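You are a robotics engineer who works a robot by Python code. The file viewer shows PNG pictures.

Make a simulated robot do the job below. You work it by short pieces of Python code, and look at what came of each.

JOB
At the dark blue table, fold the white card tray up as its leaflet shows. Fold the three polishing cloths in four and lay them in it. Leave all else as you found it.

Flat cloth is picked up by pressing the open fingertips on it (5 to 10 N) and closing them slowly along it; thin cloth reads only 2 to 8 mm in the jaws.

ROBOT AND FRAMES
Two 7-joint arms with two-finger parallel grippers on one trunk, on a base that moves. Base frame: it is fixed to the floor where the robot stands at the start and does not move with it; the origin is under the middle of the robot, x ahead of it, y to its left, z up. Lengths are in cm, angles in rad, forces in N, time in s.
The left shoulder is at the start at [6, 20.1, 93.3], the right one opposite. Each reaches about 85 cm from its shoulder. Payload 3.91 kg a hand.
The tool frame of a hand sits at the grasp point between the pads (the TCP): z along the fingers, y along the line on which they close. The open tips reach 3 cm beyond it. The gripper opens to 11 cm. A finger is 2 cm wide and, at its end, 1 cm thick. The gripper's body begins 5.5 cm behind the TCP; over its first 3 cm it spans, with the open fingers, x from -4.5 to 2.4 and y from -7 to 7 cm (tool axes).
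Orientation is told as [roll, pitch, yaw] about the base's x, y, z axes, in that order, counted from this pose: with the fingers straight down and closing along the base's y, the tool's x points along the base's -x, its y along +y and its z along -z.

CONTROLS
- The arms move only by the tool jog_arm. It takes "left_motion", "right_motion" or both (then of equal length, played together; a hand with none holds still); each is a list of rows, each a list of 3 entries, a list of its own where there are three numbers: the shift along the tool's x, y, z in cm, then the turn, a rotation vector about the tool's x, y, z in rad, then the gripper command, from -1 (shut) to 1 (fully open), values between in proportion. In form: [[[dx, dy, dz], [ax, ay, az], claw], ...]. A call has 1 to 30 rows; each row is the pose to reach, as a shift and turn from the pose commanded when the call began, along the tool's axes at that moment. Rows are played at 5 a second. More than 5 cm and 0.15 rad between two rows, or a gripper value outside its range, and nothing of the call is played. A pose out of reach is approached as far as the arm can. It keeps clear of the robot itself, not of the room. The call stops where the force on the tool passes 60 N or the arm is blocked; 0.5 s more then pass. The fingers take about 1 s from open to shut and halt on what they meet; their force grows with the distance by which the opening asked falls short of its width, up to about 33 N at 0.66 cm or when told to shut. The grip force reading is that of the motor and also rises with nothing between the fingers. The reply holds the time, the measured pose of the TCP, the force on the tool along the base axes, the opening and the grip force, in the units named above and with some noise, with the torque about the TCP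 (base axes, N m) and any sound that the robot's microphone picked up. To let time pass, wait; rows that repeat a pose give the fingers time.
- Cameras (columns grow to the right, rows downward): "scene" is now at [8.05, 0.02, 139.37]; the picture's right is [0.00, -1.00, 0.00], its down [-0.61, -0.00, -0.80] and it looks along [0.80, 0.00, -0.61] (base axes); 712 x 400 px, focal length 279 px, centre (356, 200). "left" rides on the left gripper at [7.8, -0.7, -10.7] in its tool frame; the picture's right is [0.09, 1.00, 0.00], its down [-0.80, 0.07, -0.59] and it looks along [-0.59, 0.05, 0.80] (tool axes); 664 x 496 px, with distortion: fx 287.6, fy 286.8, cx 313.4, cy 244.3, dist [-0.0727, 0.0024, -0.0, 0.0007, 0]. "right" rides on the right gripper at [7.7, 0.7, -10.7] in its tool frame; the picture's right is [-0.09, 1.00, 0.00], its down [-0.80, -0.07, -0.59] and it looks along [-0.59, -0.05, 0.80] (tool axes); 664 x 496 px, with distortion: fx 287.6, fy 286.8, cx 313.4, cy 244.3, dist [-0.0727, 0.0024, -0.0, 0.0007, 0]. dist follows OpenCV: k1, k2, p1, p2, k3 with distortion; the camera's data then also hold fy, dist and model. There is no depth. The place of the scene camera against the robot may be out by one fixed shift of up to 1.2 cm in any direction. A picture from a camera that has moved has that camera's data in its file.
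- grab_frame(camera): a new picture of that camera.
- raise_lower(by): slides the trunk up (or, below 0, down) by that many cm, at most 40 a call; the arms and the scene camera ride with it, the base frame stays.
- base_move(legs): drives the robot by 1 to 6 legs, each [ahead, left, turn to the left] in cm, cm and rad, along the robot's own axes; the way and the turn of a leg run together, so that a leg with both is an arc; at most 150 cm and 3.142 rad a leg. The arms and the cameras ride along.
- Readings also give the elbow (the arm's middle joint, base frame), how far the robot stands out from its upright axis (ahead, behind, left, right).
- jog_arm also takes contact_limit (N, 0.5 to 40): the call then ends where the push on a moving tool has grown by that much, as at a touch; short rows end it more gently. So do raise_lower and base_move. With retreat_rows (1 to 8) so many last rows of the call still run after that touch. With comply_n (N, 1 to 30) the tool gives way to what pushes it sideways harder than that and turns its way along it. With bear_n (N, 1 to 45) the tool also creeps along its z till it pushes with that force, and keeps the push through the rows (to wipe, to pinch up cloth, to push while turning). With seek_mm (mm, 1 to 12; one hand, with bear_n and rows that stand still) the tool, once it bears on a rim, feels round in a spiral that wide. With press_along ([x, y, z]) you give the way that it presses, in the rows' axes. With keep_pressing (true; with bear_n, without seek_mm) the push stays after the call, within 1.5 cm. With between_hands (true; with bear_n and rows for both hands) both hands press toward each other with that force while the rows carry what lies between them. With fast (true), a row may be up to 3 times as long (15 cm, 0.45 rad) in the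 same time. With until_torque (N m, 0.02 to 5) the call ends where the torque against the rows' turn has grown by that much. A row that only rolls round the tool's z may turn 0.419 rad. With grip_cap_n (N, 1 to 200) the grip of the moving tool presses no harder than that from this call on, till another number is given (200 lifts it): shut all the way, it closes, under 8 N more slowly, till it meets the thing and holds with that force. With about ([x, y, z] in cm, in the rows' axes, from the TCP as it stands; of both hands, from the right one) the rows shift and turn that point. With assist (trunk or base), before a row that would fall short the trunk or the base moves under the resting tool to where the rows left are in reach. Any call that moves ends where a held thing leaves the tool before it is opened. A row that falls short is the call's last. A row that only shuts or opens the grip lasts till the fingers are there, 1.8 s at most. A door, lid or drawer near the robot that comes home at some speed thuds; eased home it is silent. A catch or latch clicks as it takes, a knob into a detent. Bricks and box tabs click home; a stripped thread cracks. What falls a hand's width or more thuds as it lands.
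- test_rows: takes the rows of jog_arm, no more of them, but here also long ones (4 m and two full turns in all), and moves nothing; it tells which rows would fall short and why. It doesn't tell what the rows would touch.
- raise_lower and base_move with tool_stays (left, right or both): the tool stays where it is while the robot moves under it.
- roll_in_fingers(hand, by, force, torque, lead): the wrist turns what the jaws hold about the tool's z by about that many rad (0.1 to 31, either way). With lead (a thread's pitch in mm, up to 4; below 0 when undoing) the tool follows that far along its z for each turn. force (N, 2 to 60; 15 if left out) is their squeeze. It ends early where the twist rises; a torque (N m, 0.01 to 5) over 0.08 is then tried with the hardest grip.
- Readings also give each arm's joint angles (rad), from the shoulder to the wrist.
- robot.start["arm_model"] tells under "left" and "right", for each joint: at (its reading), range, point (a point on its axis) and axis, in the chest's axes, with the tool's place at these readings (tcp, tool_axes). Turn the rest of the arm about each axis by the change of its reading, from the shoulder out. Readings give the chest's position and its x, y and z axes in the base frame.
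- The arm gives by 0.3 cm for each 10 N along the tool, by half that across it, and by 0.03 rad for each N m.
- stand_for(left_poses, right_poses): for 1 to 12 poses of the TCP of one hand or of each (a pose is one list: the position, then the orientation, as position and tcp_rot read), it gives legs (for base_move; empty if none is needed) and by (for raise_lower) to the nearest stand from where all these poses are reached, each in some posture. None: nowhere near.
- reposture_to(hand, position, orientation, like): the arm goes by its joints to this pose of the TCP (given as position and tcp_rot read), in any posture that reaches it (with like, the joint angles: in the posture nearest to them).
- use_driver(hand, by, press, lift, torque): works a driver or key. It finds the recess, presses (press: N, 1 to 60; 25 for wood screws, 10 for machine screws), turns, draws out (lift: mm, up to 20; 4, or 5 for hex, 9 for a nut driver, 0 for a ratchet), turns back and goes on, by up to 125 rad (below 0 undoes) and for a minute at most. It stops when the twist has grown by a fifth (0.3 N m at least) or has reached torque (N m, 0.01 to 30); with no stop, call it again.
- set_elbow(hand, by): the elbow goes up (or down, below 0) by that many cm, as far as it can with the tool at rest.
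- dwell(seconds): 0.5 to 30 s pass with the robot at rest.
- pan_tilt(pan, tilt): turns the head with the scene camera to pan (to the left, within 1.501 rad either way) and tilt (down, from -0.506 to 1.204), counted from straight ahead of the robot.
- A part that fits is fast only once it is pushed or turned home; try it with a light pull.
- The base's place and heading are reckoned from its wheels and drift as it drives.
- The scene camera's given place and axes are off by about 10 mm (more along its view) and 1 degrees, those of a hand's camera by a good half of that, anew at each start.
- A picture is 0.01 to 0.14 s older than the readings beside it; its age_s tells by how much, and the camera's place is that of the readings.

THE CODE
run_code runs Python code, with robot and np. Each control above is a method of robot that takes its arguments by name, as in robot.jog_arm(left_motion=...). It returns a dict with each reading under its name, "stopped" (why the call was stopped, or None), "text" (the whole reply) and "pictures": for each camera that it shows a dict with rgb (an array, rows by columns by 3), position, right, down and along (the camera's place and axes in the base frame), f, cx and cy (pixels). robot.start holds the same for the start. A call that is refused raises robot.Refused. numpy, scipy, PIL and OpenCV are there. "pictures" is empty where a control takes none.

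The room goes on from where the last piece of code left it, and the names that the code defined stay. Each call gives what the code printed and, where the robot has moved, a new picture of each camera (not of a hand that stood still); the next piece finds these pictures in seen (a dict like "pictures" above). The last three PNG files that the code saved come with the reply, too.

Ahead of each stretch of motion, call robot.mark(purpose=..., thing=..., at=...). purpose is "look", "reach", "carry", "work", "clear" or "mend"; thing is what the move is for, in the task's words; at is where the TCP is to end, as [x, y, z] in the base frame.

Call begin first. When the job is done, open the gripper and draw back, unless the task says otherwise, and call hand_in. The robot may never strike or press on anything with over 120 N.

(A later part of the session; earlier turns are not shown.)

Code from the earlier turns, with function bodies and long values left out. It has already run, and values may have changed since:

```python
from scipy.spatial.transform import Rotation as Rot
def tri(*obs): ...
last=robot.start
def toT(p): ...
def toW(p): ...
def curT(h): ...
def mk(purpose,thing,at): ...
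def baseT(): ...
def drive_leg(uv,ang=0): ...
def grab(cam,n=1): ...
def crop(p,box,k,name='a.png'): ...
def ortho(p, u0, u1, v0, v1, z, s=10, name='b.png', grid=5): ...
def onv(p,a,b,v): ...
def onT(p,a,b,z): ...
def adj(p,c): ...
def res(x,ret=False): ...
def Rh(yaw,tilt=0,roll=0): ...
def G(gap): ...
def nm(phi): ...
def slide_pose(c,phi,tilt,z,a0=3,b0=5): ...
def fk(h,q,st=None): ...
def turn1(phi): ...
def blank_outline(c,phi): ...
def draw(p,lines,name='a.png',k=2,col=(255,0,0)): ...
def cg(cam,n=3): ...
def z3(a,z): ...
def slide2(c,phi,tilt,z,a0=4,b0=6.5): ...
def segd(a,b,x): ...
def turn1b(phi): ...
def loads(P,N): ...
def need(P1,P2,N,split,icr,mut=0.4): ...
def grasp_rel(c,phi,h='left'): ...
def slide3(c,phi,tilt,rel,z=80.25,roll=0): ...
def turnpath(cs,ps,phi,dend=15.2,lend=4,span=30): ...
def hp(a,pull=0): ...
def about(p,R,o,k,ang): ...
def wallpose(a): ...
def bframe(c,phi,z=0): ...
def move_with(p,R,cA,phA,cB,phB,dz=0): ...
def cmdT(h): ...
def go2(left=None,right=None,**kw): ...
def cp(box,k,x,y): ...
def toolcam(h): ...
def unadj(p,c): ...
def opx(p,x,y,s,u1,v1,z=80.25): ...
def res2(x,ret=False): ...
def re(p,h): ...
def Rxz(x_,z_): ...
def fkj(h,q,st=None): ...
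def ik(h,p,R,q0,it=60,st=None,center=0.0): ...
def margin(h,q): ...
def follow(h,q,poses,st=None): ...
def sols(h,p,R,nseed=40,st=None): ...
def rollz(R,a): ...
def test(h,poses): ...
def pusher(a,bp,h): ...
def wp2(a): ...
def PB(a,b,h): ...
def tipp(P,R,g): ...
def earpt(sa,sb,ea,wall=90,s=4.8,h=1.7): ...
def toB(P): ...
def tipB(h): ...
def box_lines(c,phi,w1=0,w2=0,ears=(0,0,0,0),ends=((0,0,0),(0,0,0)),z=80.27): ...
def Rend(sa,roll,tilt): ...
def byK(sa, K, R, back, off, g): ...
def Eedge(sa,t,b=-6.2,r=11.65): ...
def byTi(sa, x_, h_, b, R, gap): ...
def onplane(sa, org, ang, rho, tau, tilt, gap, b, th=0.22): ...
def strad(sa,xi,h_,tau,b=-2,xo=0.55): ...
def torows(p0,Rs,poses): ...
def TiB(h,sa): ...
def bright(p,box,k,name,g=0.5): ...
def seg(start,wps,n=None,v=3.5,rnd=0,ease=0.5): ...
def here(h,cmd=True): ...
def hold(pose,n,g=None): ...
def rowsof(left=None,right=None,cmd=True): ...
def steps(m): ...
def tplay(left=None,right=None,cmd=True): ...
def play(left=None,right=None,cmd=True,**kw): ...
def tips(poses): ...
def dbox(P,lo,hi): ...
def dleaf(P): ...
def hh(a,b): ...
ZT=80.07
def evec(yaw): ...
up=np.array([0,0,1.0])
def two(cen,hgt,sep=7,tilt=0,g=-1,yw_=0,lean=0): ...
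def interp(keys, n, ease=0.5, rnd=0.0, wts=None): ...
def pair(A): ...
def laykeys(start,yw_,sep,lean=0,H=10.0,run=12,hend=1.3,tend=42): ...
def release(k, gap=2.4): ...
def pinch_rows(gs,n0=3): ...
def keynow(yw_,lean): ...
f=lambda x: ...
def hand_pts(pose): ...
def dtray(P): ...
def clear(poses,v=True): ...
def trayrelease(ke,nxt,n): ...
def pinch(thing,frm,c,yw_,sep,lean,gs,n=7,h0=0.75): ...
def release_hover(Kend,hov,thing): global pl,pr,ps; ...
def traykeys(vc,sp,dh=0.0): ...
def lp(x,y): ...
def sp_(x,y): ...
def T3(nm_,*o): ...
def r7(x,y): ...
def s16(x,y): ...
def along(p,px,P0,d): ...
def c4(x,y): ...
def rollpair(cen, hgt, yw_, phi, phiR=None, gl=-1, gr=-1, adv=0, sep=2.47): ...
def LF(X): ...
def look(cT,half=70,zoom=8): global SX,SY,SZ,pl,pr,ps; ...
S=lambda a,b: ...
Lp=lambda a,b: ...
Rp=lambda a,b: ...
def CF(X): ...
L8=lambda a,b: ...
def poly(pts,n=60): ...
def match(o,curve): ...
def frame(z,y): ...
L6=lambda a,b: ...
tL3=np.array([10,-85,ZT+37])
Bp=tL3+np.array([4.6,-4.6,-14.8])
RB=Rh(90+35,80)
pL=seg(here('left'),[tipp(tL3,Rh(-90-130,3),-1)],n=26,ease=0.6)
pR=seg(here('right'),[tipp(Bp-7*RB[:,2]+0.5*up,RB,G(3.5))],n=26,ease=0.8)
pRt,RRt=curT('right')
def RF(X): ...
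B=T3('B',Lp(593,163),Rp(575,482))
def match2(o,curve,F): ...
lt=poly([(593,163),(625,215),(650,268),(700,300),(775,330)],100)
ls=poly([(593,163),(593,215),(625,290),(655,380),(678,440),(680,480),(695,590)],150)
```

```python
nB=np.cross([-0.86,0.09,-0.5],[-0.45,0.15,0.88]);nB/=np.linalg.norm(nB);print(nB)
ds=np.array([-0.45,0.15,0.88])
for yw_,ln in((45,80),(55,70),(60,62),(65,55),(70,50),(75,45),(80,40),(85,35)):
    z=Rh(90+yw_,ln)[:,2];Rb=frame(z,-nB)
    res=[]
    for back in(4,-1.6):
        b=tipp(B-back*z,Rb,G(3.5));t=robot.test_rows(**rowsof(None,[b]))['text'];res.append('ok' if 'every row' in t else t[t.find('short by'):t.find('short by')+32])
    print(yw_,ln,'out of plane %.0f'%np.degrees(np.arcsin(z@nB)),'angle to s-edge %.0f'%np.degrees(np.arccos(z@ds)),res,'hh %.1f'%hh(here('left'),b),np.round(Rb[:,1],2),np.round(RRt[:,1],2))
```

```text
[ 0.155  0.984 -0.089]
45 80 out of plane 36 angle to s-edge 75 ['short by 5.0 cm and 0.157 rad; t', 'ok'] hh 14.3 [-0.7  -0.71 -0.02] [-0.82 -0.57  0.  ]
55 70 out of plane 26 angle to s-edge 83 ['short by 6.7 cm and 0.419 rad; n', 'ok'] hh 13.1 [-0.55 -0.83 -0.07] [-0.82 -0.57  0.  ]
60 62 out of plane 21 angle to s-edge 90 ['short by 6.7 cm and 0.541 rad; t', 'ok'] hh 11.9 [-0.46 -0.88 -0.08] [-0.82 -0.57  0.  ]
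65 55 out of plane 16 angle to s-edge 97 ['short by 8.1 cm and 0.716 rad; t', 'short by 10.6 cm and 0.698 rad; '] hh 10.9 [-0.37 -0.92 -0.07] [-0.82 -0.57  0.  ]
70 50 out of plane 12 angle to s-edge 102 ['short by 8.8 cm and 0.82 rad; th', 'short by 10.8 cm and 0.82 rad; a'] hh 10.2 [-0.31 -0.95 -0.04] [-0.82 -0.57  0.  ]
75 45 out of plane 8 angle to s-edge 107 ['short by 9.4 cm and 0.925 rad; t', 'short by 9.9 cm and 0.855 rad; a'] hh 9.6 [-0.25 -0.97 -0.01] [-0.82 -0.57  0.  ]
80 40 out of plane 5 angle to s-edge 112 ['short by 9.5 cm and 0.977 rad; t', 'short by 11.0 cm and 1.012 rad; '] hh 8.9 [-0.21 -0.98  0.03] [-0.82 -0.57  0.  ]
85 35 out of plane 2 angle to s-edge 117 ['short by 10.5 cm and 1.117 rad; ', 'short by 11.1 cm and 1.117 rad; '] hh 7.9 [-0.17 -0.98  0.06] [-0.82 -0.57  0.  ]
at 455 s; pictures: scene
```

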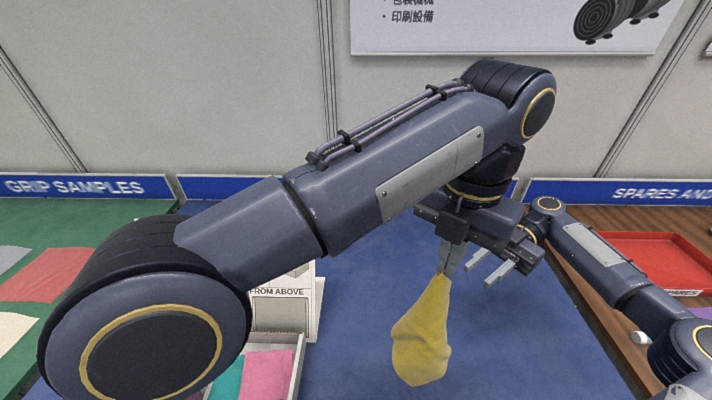

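```python
tL4=np.array([4.5,-83,ZT+35.5]);Bp=tL4+np.array([4.9,-3.4,-14.8])
RB=Rh(90+52,72)
pL=seg(here('left'),[tipp(tL4,Rh(-90-130,15),-1)],n=16,ease=0.9)
c_=here('right');mid=tipp(np.array([15.0,-91.5,ZT+22.6]),Rh(90+40,77),G(3.8))
pR=seg(c_,[mid,tipp(Bp-4.5*RB[:,2]+0.3*up,RB,G(4.0))],n=16,ease=0.8,rnd=1.5)
clear(pL);clear(pR);print('hand-hand',min(hh(a,b) for a,b in zip(pL,pR)),'right wrist',pR[-1][0]-20.5*RB[:,2])
print(np.round([np.linalg.norm(a[0]+3*a[1][:,2]+np.array([5.3,-2.8,-15])-b[0]-3*b[1][:,2]) for a,b in zip(pL,pR)],1))
print(tplay(left=pL,right=pR))
print(robot.test_rows(**rowsof(pL+hold(pL[-1],3),pR+seg(pR[-1],[tipp(Bp+1.8*RB[:,2],RB,G(4))],n=3)))['text'])
```

```text
body-table 43.1  fingers-table 35.2  leaflet 31.3  tray 37.8 [15 15  0 15]
body-table 16.3  fingers-table 21.4  leaflet 27.3  tray 32.0 [ 6 15 15 15]
hand-hand 14.92989705396402 right wrist [  30.384 -102.795  109.722]
[8.2 7.9 7.5 7.  6.4 5.8 5.3 5.  4.9 4.9 4.9 4.8 4.8 4.8 4.8 4.8]
{'left_motion': (16, np.float64(0.52), np.float64(0.02)), 'right_motion': (16, np.float64(1.04), np.float64(0.035))}
every row is in reach
True
every row is in reach
at 455 s; pictures: scene
```

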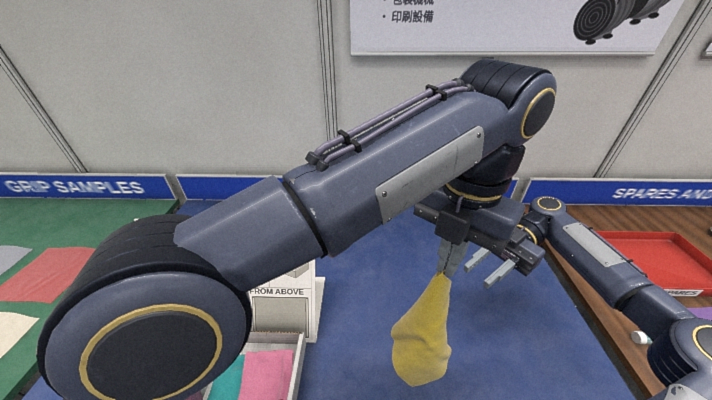

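```python
mk('mend','yellow polishing cloth (take its next corner)',pR[-1][0]);r=play(left=pL,right=pR)
print('elbows',toT(last['left_elbow']),toT(last['right_elbow']))
```

```text
t 458.7 stopped: None
  left T [  5.095 -83.465 118.4  ] rpyT [ 0.003 -0.26   2.443] F [ 0.878  0.169 -0.3  ] gap 0.15 33.3 q [-0.927, 0.705, 0.161, 1.031, -0.171, 1.958, -2.747]
  right T [ 15.105 -90.774 103.44 ] rpyT [ 0.004 -1.26   2.476] F [ 0.096 -0.027 -0.5  ] gap 4.07 0.1 q [0.768, 1.108, 1.248, 1.346, -0.131, 1.967, -1.728]
  > left joints allow a turn about the tool's z of: [0.349, -6.109]
  > right joints allow a turn about the tool's z of: [5.236, -1.396]
  > stops so far: 1
elbows [ -5.989 -59.592 133.7  ] [   2.709 -117.17   110.5  ]
at 459 s; pictures: scene, right, left
```

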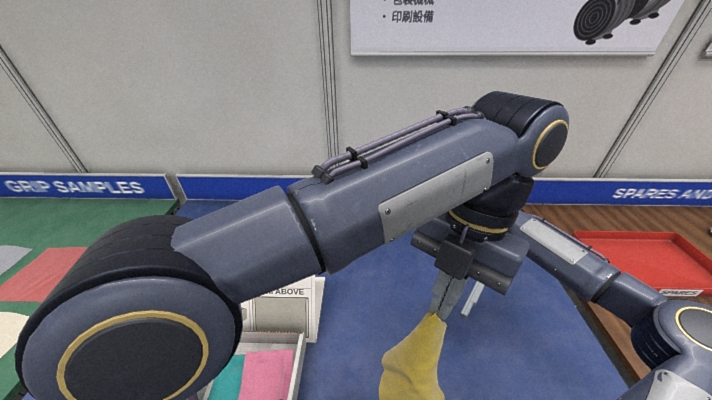

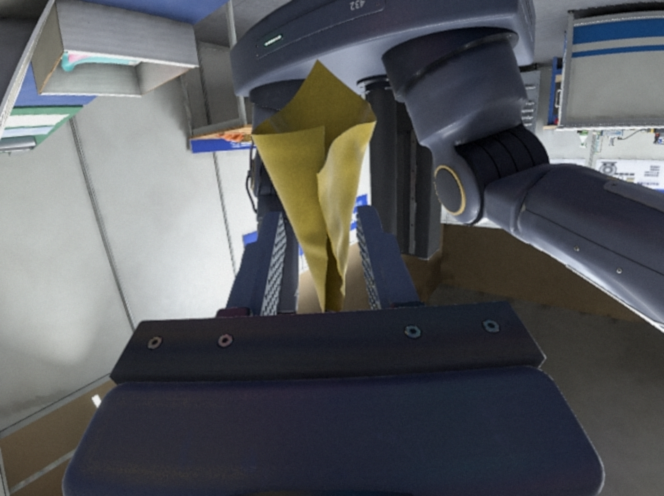

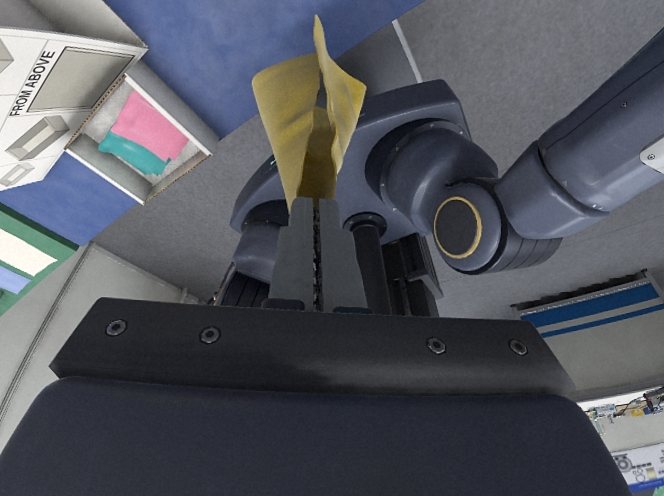

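```python
look(Bp,70,8)
```

```text
scene crop origin 369 261 8
at 460 s; pictures: a.png, b.png, c.png
```

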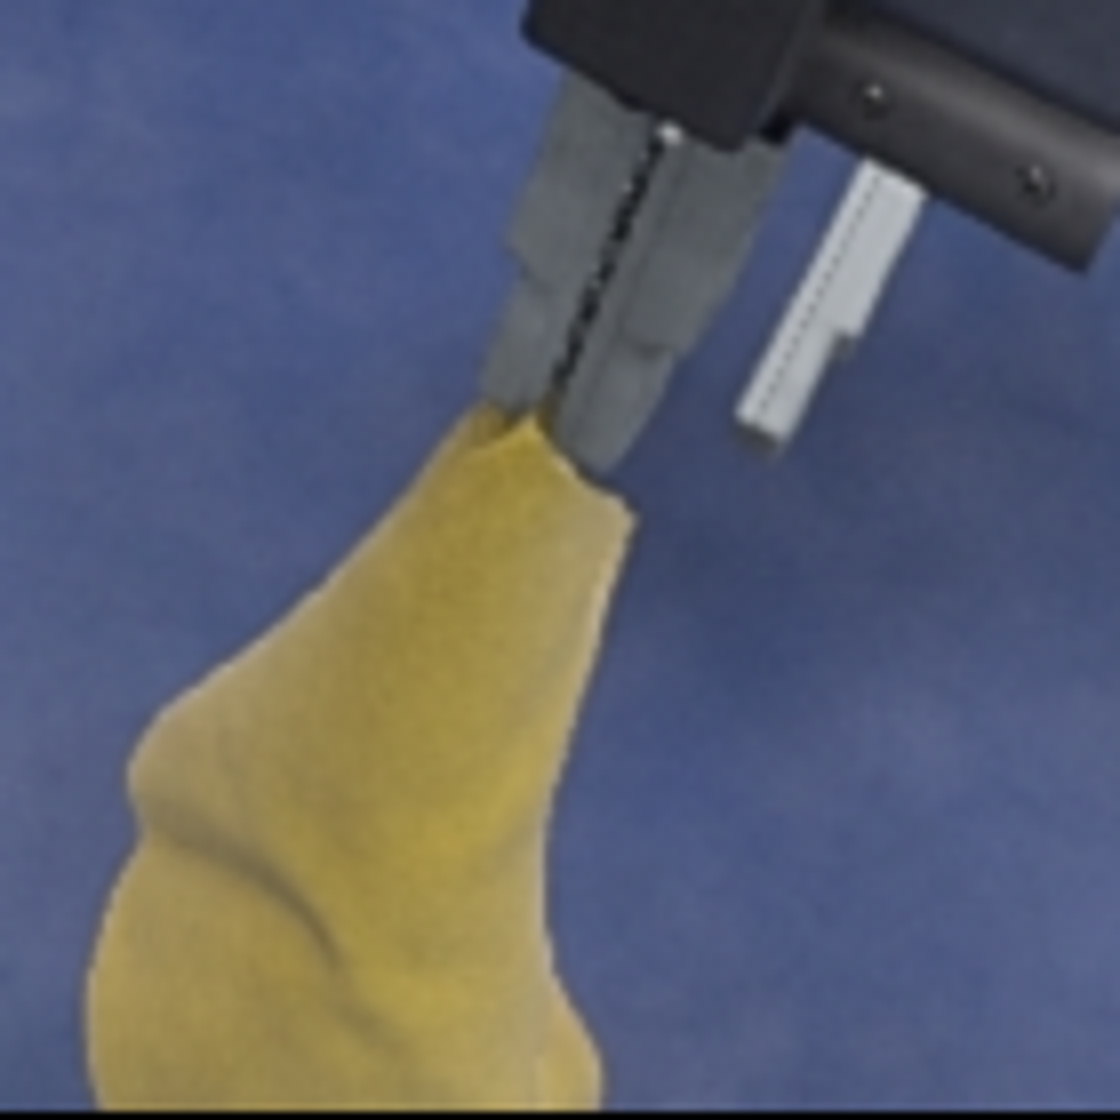

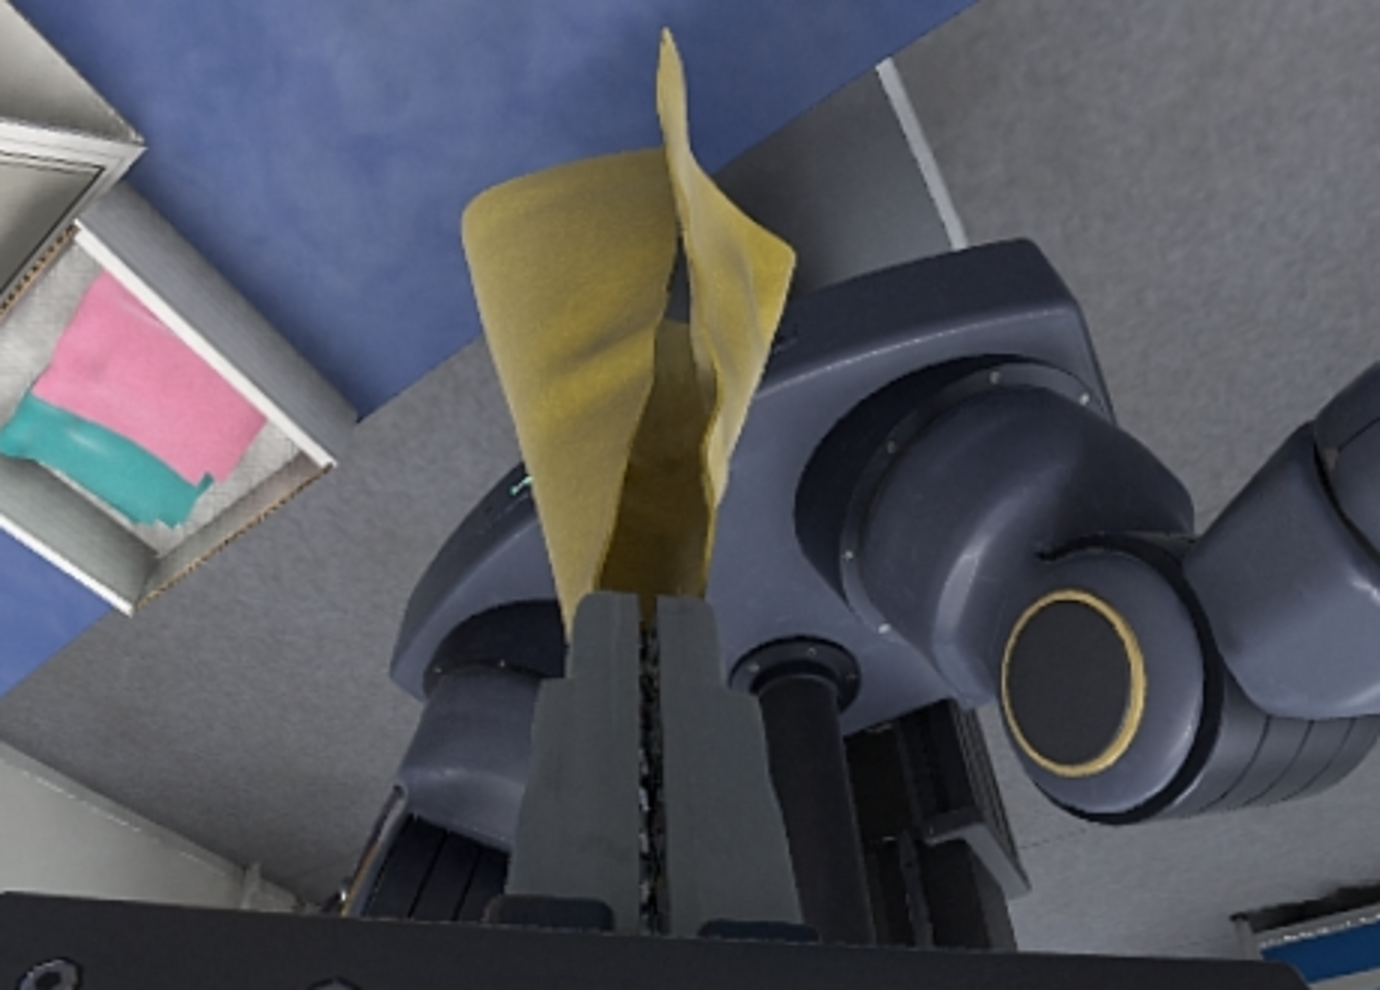

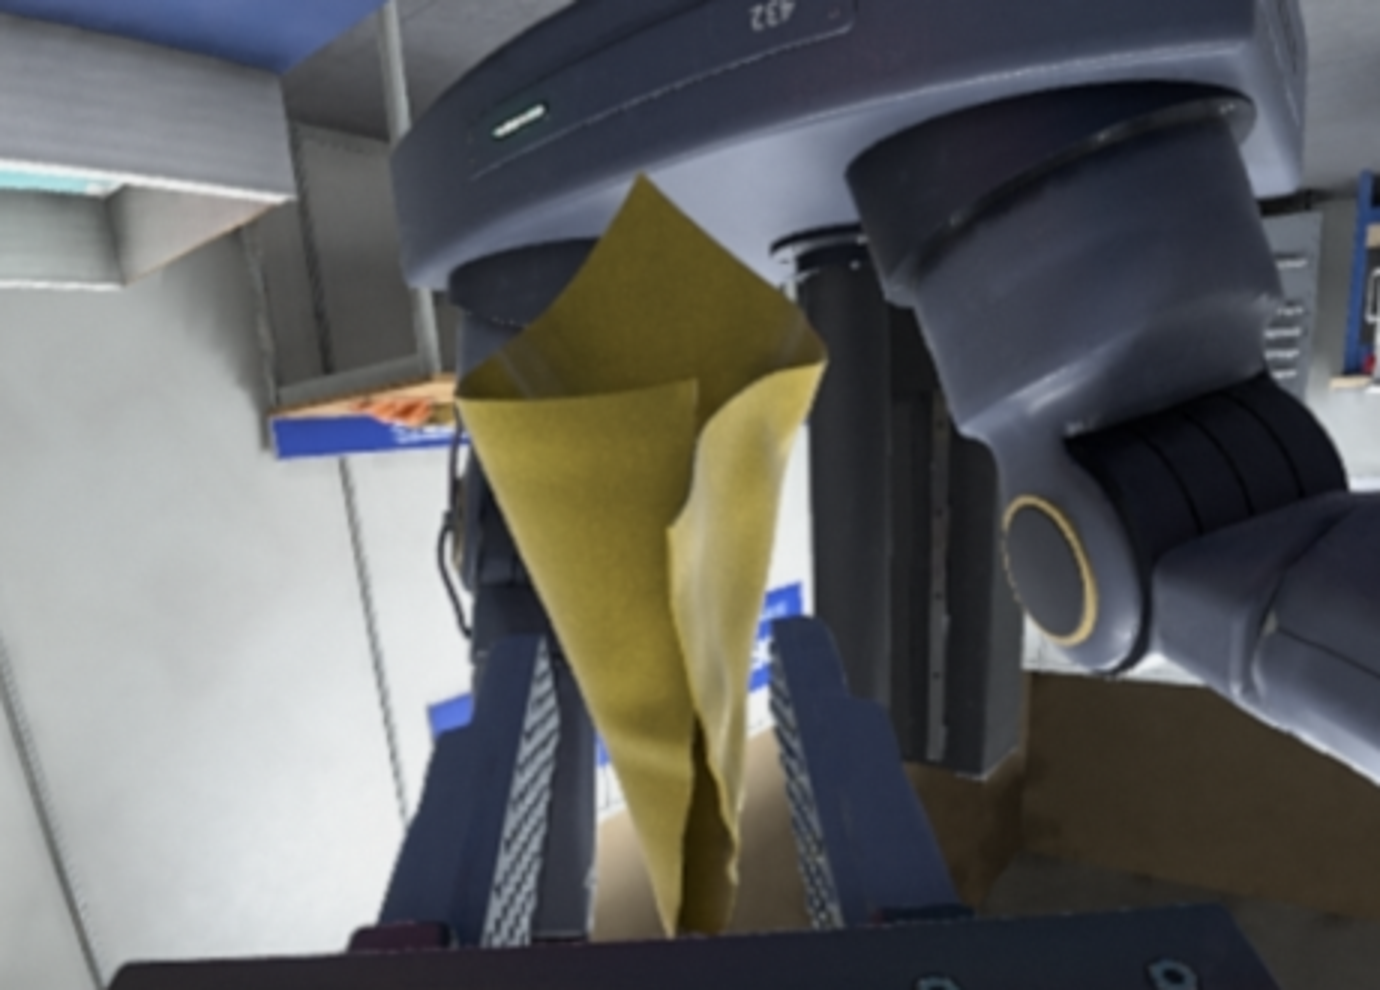

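```python
pRt,RRt=curT('right')
B=T3('B',Lp(666,28),Rp(669,527));bf=RF(B);print(bf, 'B2',RF(T3("B'",Lp(680,148),Rp(696,380))))
tgt=B+RRt@np.array([-0.25,0.15,1.7-3.0])
c_=here('right',False)
pR=seg(c_,[(tgt-2.5*RRt[:,2],RRt,G(3.2)),(tgt,RRt,G(2.6))],n=9,ease=0.8,rnd=0.8)
pR+=hold(pR[-1],1,G(1.4))+hold(pR[-1],1,-1)
if 5.5<bf[2]<8.5 and abs(bf[0])<1.6 and abs(bf[1])<1 and tplay(right=pR,cmd=False):
    mk('mend','yellow polishing cloth (take its next corner)',tgt);r=play(right=pR,cmd=False)
    look(B,60,9)
```

```text
B [  9.295 -86.708 100.274] [0.0, 0.0]
B' [  5.927 -85.113  96.927] [0.13, 0.13]
[0.8 0.4 7.7] B2 [ 2.9  1.2 12.2]
{'right_motion': (11, np.float64(1.04), np.float64(0.0))}
every row is in reach
t 462.7 stopped: None
  right T [ 10.077 -87.591 100.87 ] rpyT [-0.007 -1.262  2.488] F [ 0.401 -0.424 -0.7  ] gap 0.19 33.1 q [0.845, 1.1, 1.248, 1.607, -0.143, 1.77, -1.74]
  > right joints allow a turn about the tool's z of: [5.76, -1.92]
  > stops so far: 1
scene crop origin 380 273 9
at 463 s; pictures: scene, right, a.png, b.png, c.png
```

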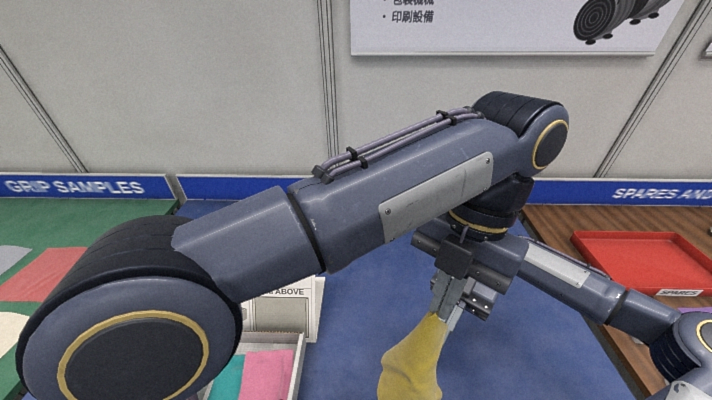

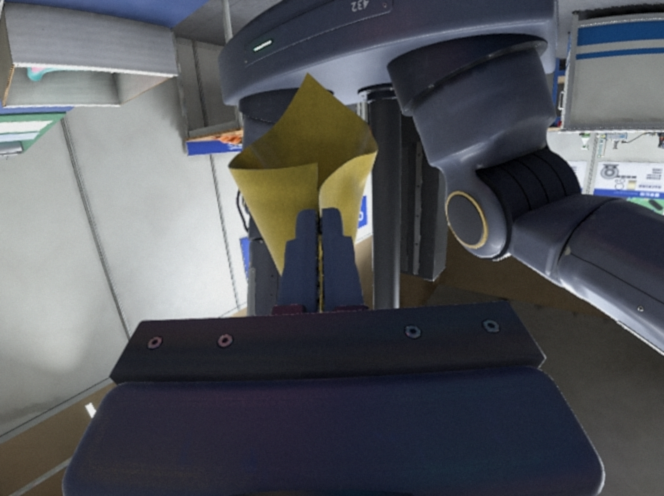

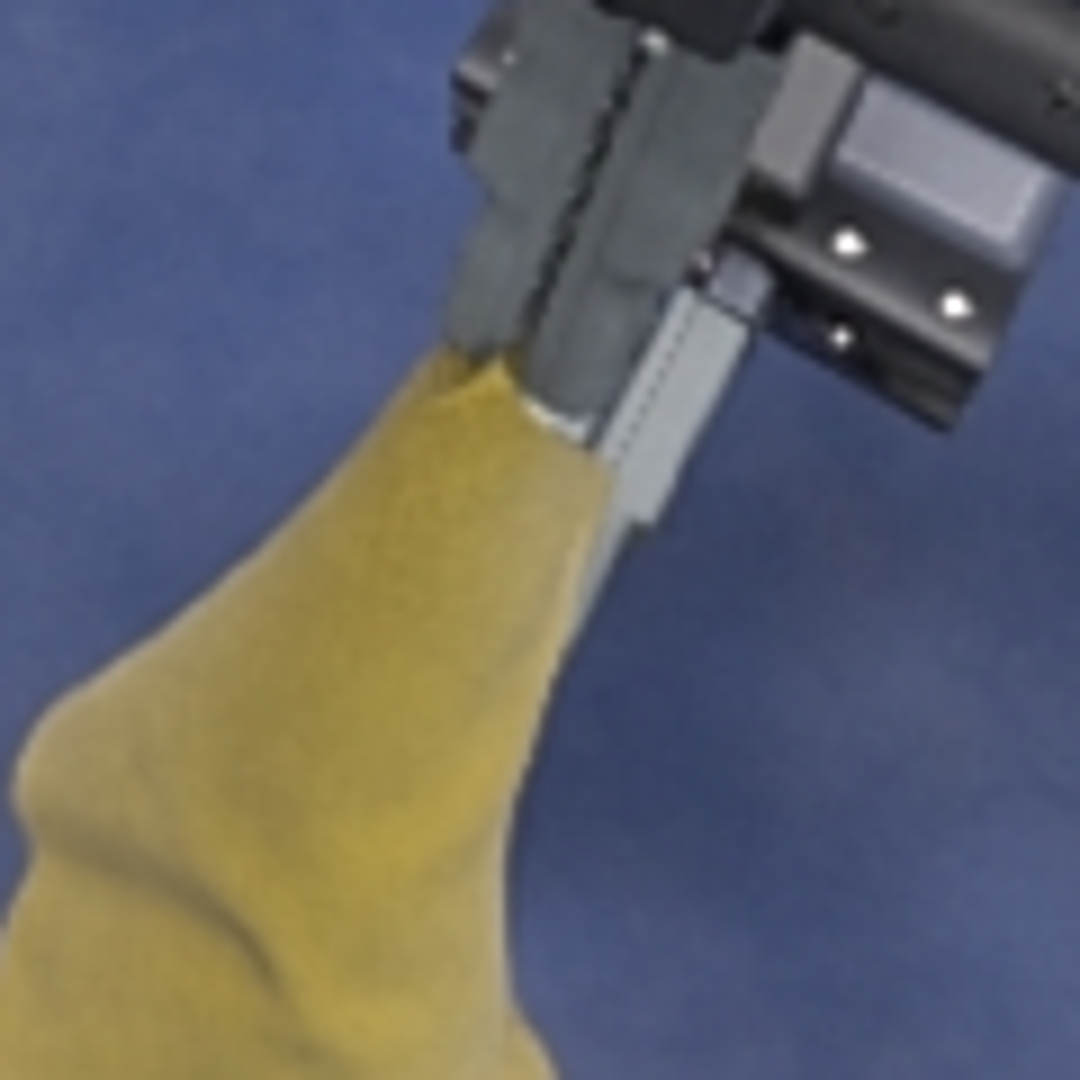

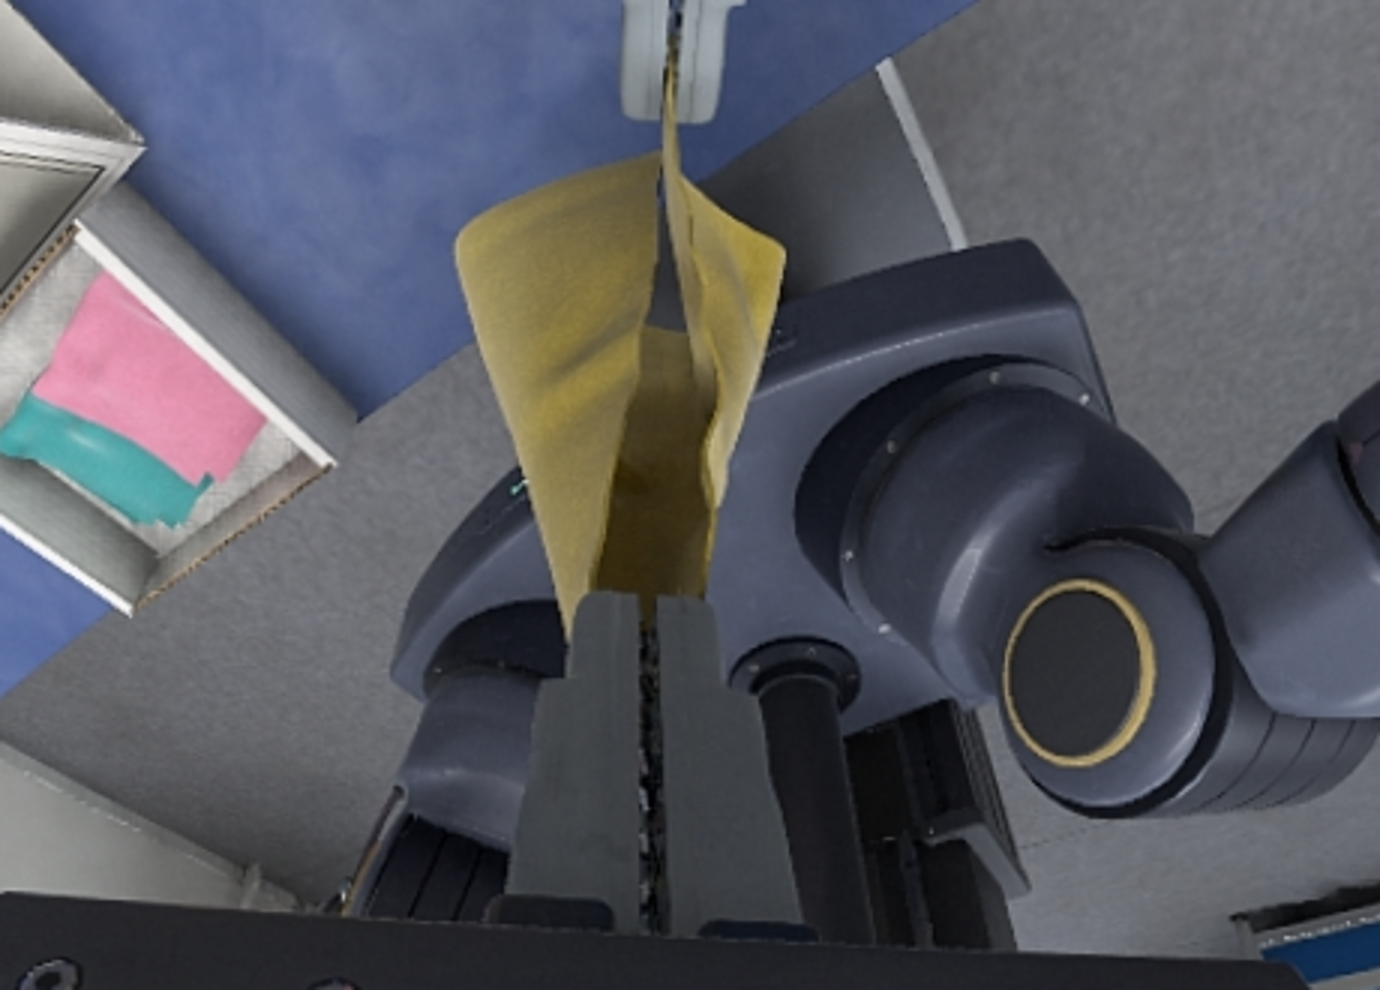

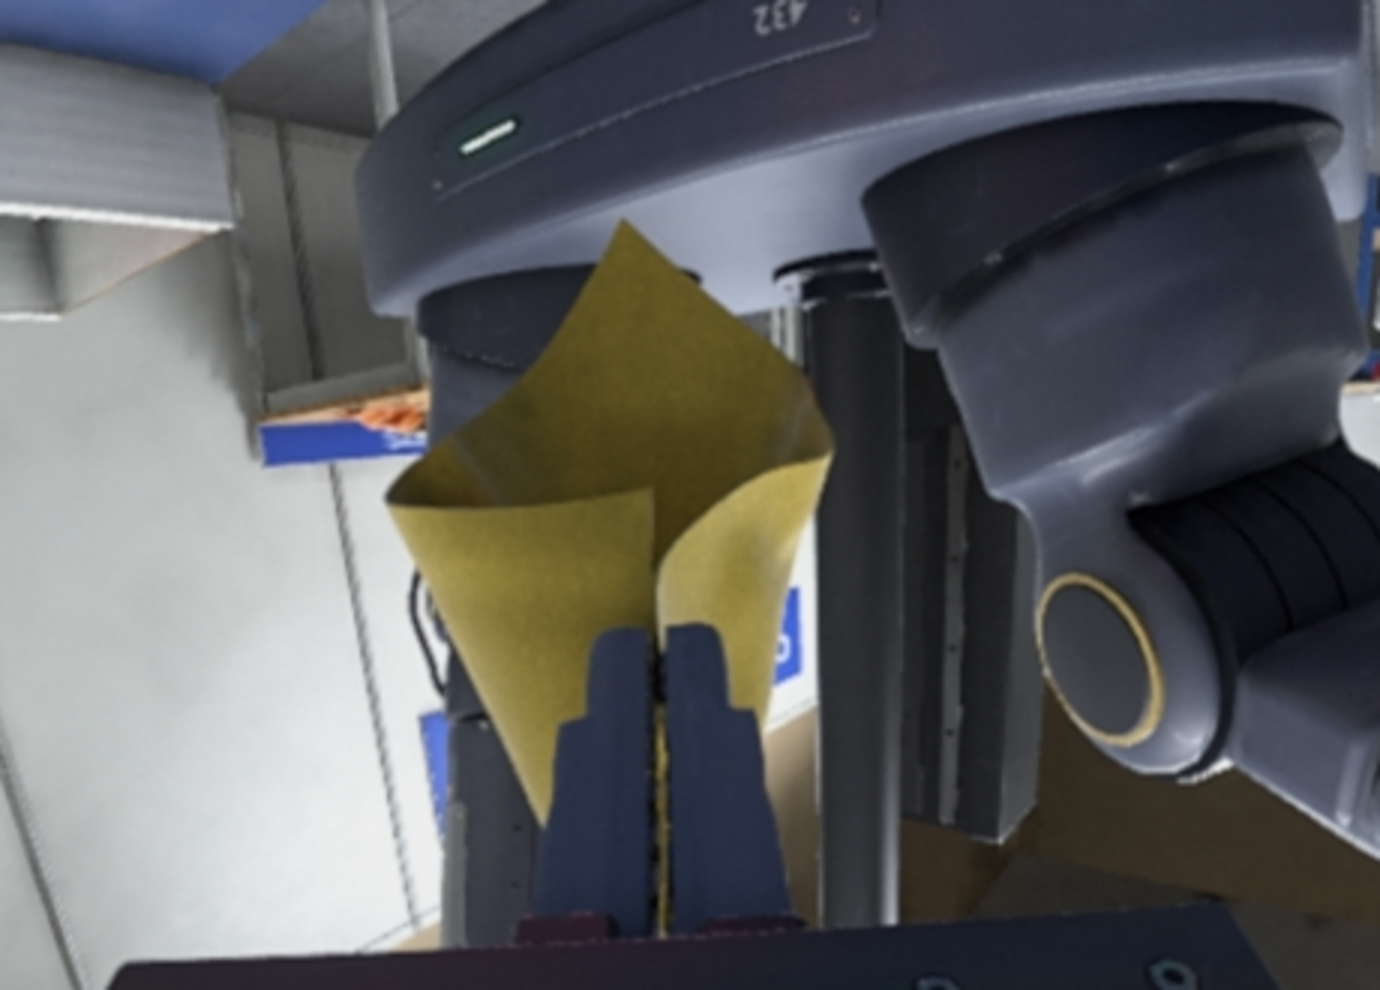

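```python
def pair2(A,dl=12):
    L=[two(k[:2],k[2],k[3],k[4],G(k[5]),k[6],k[7])[0] for k in A];R_=[two(k[:2],k[2]-0.5,k[3],k[4],G(k[5]),k[6],k[7]+dl)[1] for k in A];return L,R_
e1,e2=evec(48)
kC=[19.2,-98.6,24,9.1,0,0,48,0];Le,Re=[x[0] for x in pair2([kC])]
(a0,RA,_),(b0,RB0,_)=here('left'),here('right');ta=a0+3*RA[:,2];tb=b0+3*RB0[:,2];ta1=Le[0]+3*Le[1][:,2];tb1=Re[0]+3*Re[1][:,2]
n=30;t=np.arange(1,n+1)/n;s_=0.55*t+0.45*(1-np.cos(np.pi*t))/2
d0=tb-ta;d1=tb1-ta1;w=Rot.align_vectors([d1/np.linalg.norm(d1)],[d0/np.linalg.norm(d0)])[0].as_rotvec()
print(np.linalg.norm(d0),np.linalg.norm(d1))
pL=[];pR=[]
for f in s_:
    c=(ta+tb)/2*(1-f)+(ta1+tb1)/2*f+up*2.0*np.sin(np.pi*f)
    ln=np.linalg.norm(d0)*(1-f**3)+np.linalg.norm(d1)*f**3-0.8*np.sin(np.pi*f)
    d=Rot.from_rotvec(w*f).apply(d0/np.linalg.norm(d0))*ln
    pL.append(tipp(c-d/2,Rh(-90-130+178*f,15*(1-f)**2),-1))
    pR.append(tipp(c+d/2,RB0@Rot.from_rotvec(f*Rot.from_matrix(RB0.T@Re[1]).as_rotvec()).as_matrix(),-1))
clear(pL);clear(pR);print('hand-hand',np.round([hh(a,b) for a,b in zip(pL,pR)],0));print(tplay(left=pL,right=pR))
# the later lay and fold-over, for reach
o=np.array([22.5,-94.9])
def fk(x,h,t=0,g=0,sep=9.1): return [*(o+e1[:2]*x),h,sep,t,g,48,0]
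K=[kC,fk(-3,20.5,0),fk(4,15,-10),fk(11.5,10.3,-12),fk(7,8,15),fk(2.5,4,38),fk(0.8,1.5,48)]
a,b=pair2(K);print(robot.test_rows(**rowsof(pL[::3]+a,pR[::3]+b))['text'])
```

```text
16.144133635313768 18.206866836443876
body-table 32.5  fingers-table 24.0  leaflet 29.6  tray 37.0 [29 29 28 29]
body-table 15.1  fingers-table 19.1  leaflet 25.4  tray 29.9 [0 0 0 0]
hand-hand [13. 13. 13. 13. 13. 13. 13. 13. 13. 13. 13. 12. 12. 12. 12. 11. 11. 10. 10. 10. 10. 10. 10. 11. 10. 11. 11. 11. 11. 11.]
{'left_motion': (30, np.float64(0.82), np.float64(0.131)), 'right_motion': (30, np.float64(1.04), np.float64(0.044))}
every row is in reach
True
every row is in reach
at 463 s; pictures: scene
```

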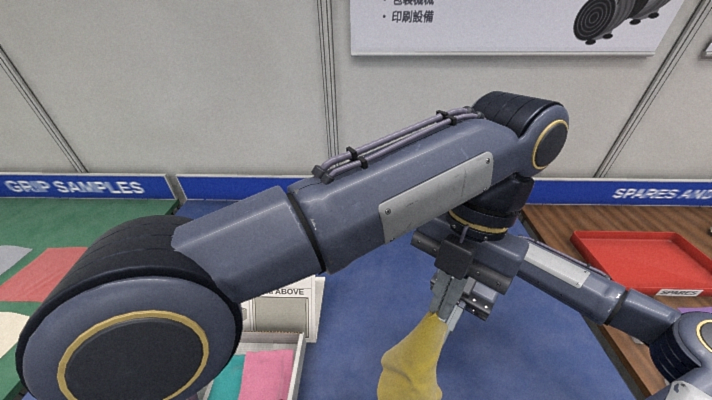

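```python
mk('mend','yellow polishing cloth (spread it out)',pL[-1][0]);r=play(left=pL,right=pR)
print('elbows',toT(last['left_elbow']),toT(last['right_elbow']))
```

```text
t 469.8 stopped: None
  left T [ 12.415 -92.482 107.04 ] rpyT [ 0.003  0.002 -0.734] F [ 0.412 -0.012 -0.3  ] gap 0.15 33.0 q [-1.215, 0.969, -0.513, 1.037, 0.185, 1.482, 0.07]
  right T [  26.413 -105.093  106.56 ] rpyT [-0.002 -0.211  2.41 ] F [ 0.204  0.358 -0.4  ] gap 0.19 33.2 q [0.628, 0.717, 1.009, 1.068, -0.766, 1.82, -2.199]
  > left joints allow a turn about the tool's z of: [3.491, -3.316]
  > right joints allow a turn about the tool's z of: [5.585, -0.873]
  > stops so far: 1
elbows [ -9.409 -69.954 130.4  ] [  -1.089 -113.302  122.9  ]
at 470 s; pictures: scene, right, left
```

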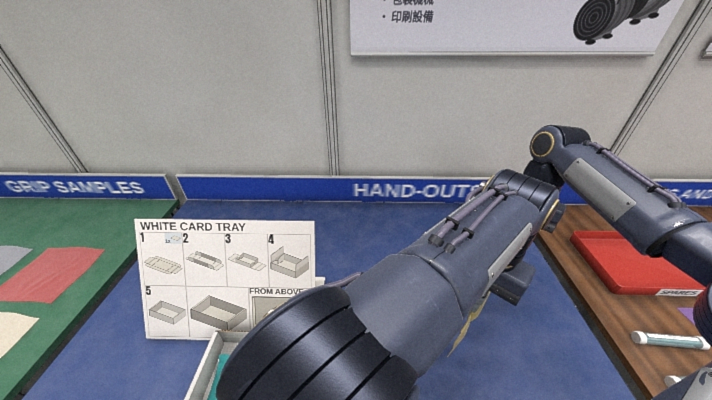

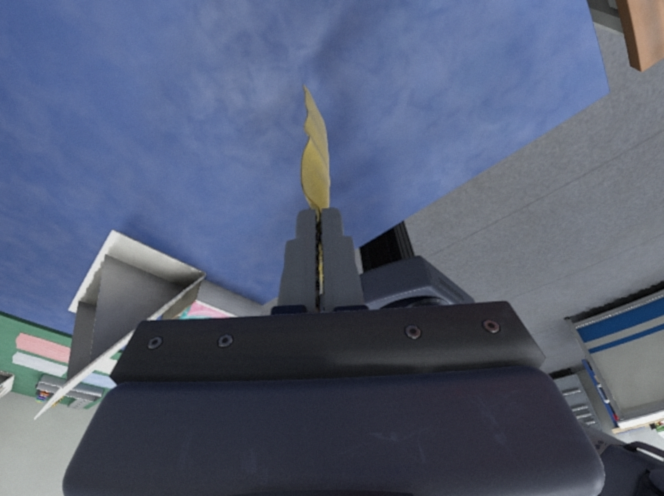

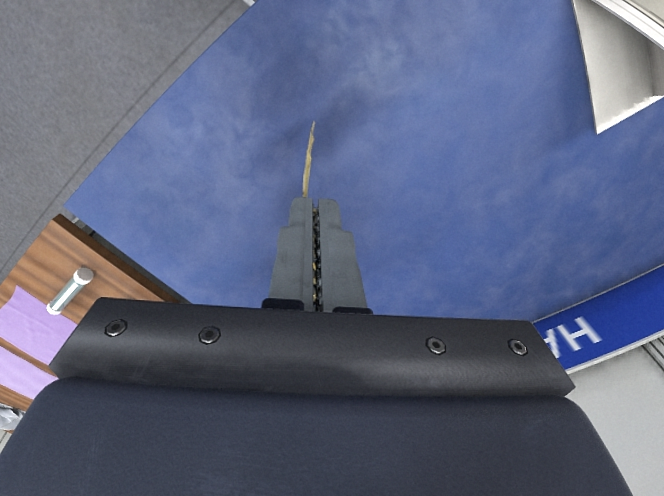

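```python
look([19.2,-98.6,94],75,7)
```

```text
scene crop origin 404 228 7
at 471 s; pictures: a.png, b.png, c.png
```

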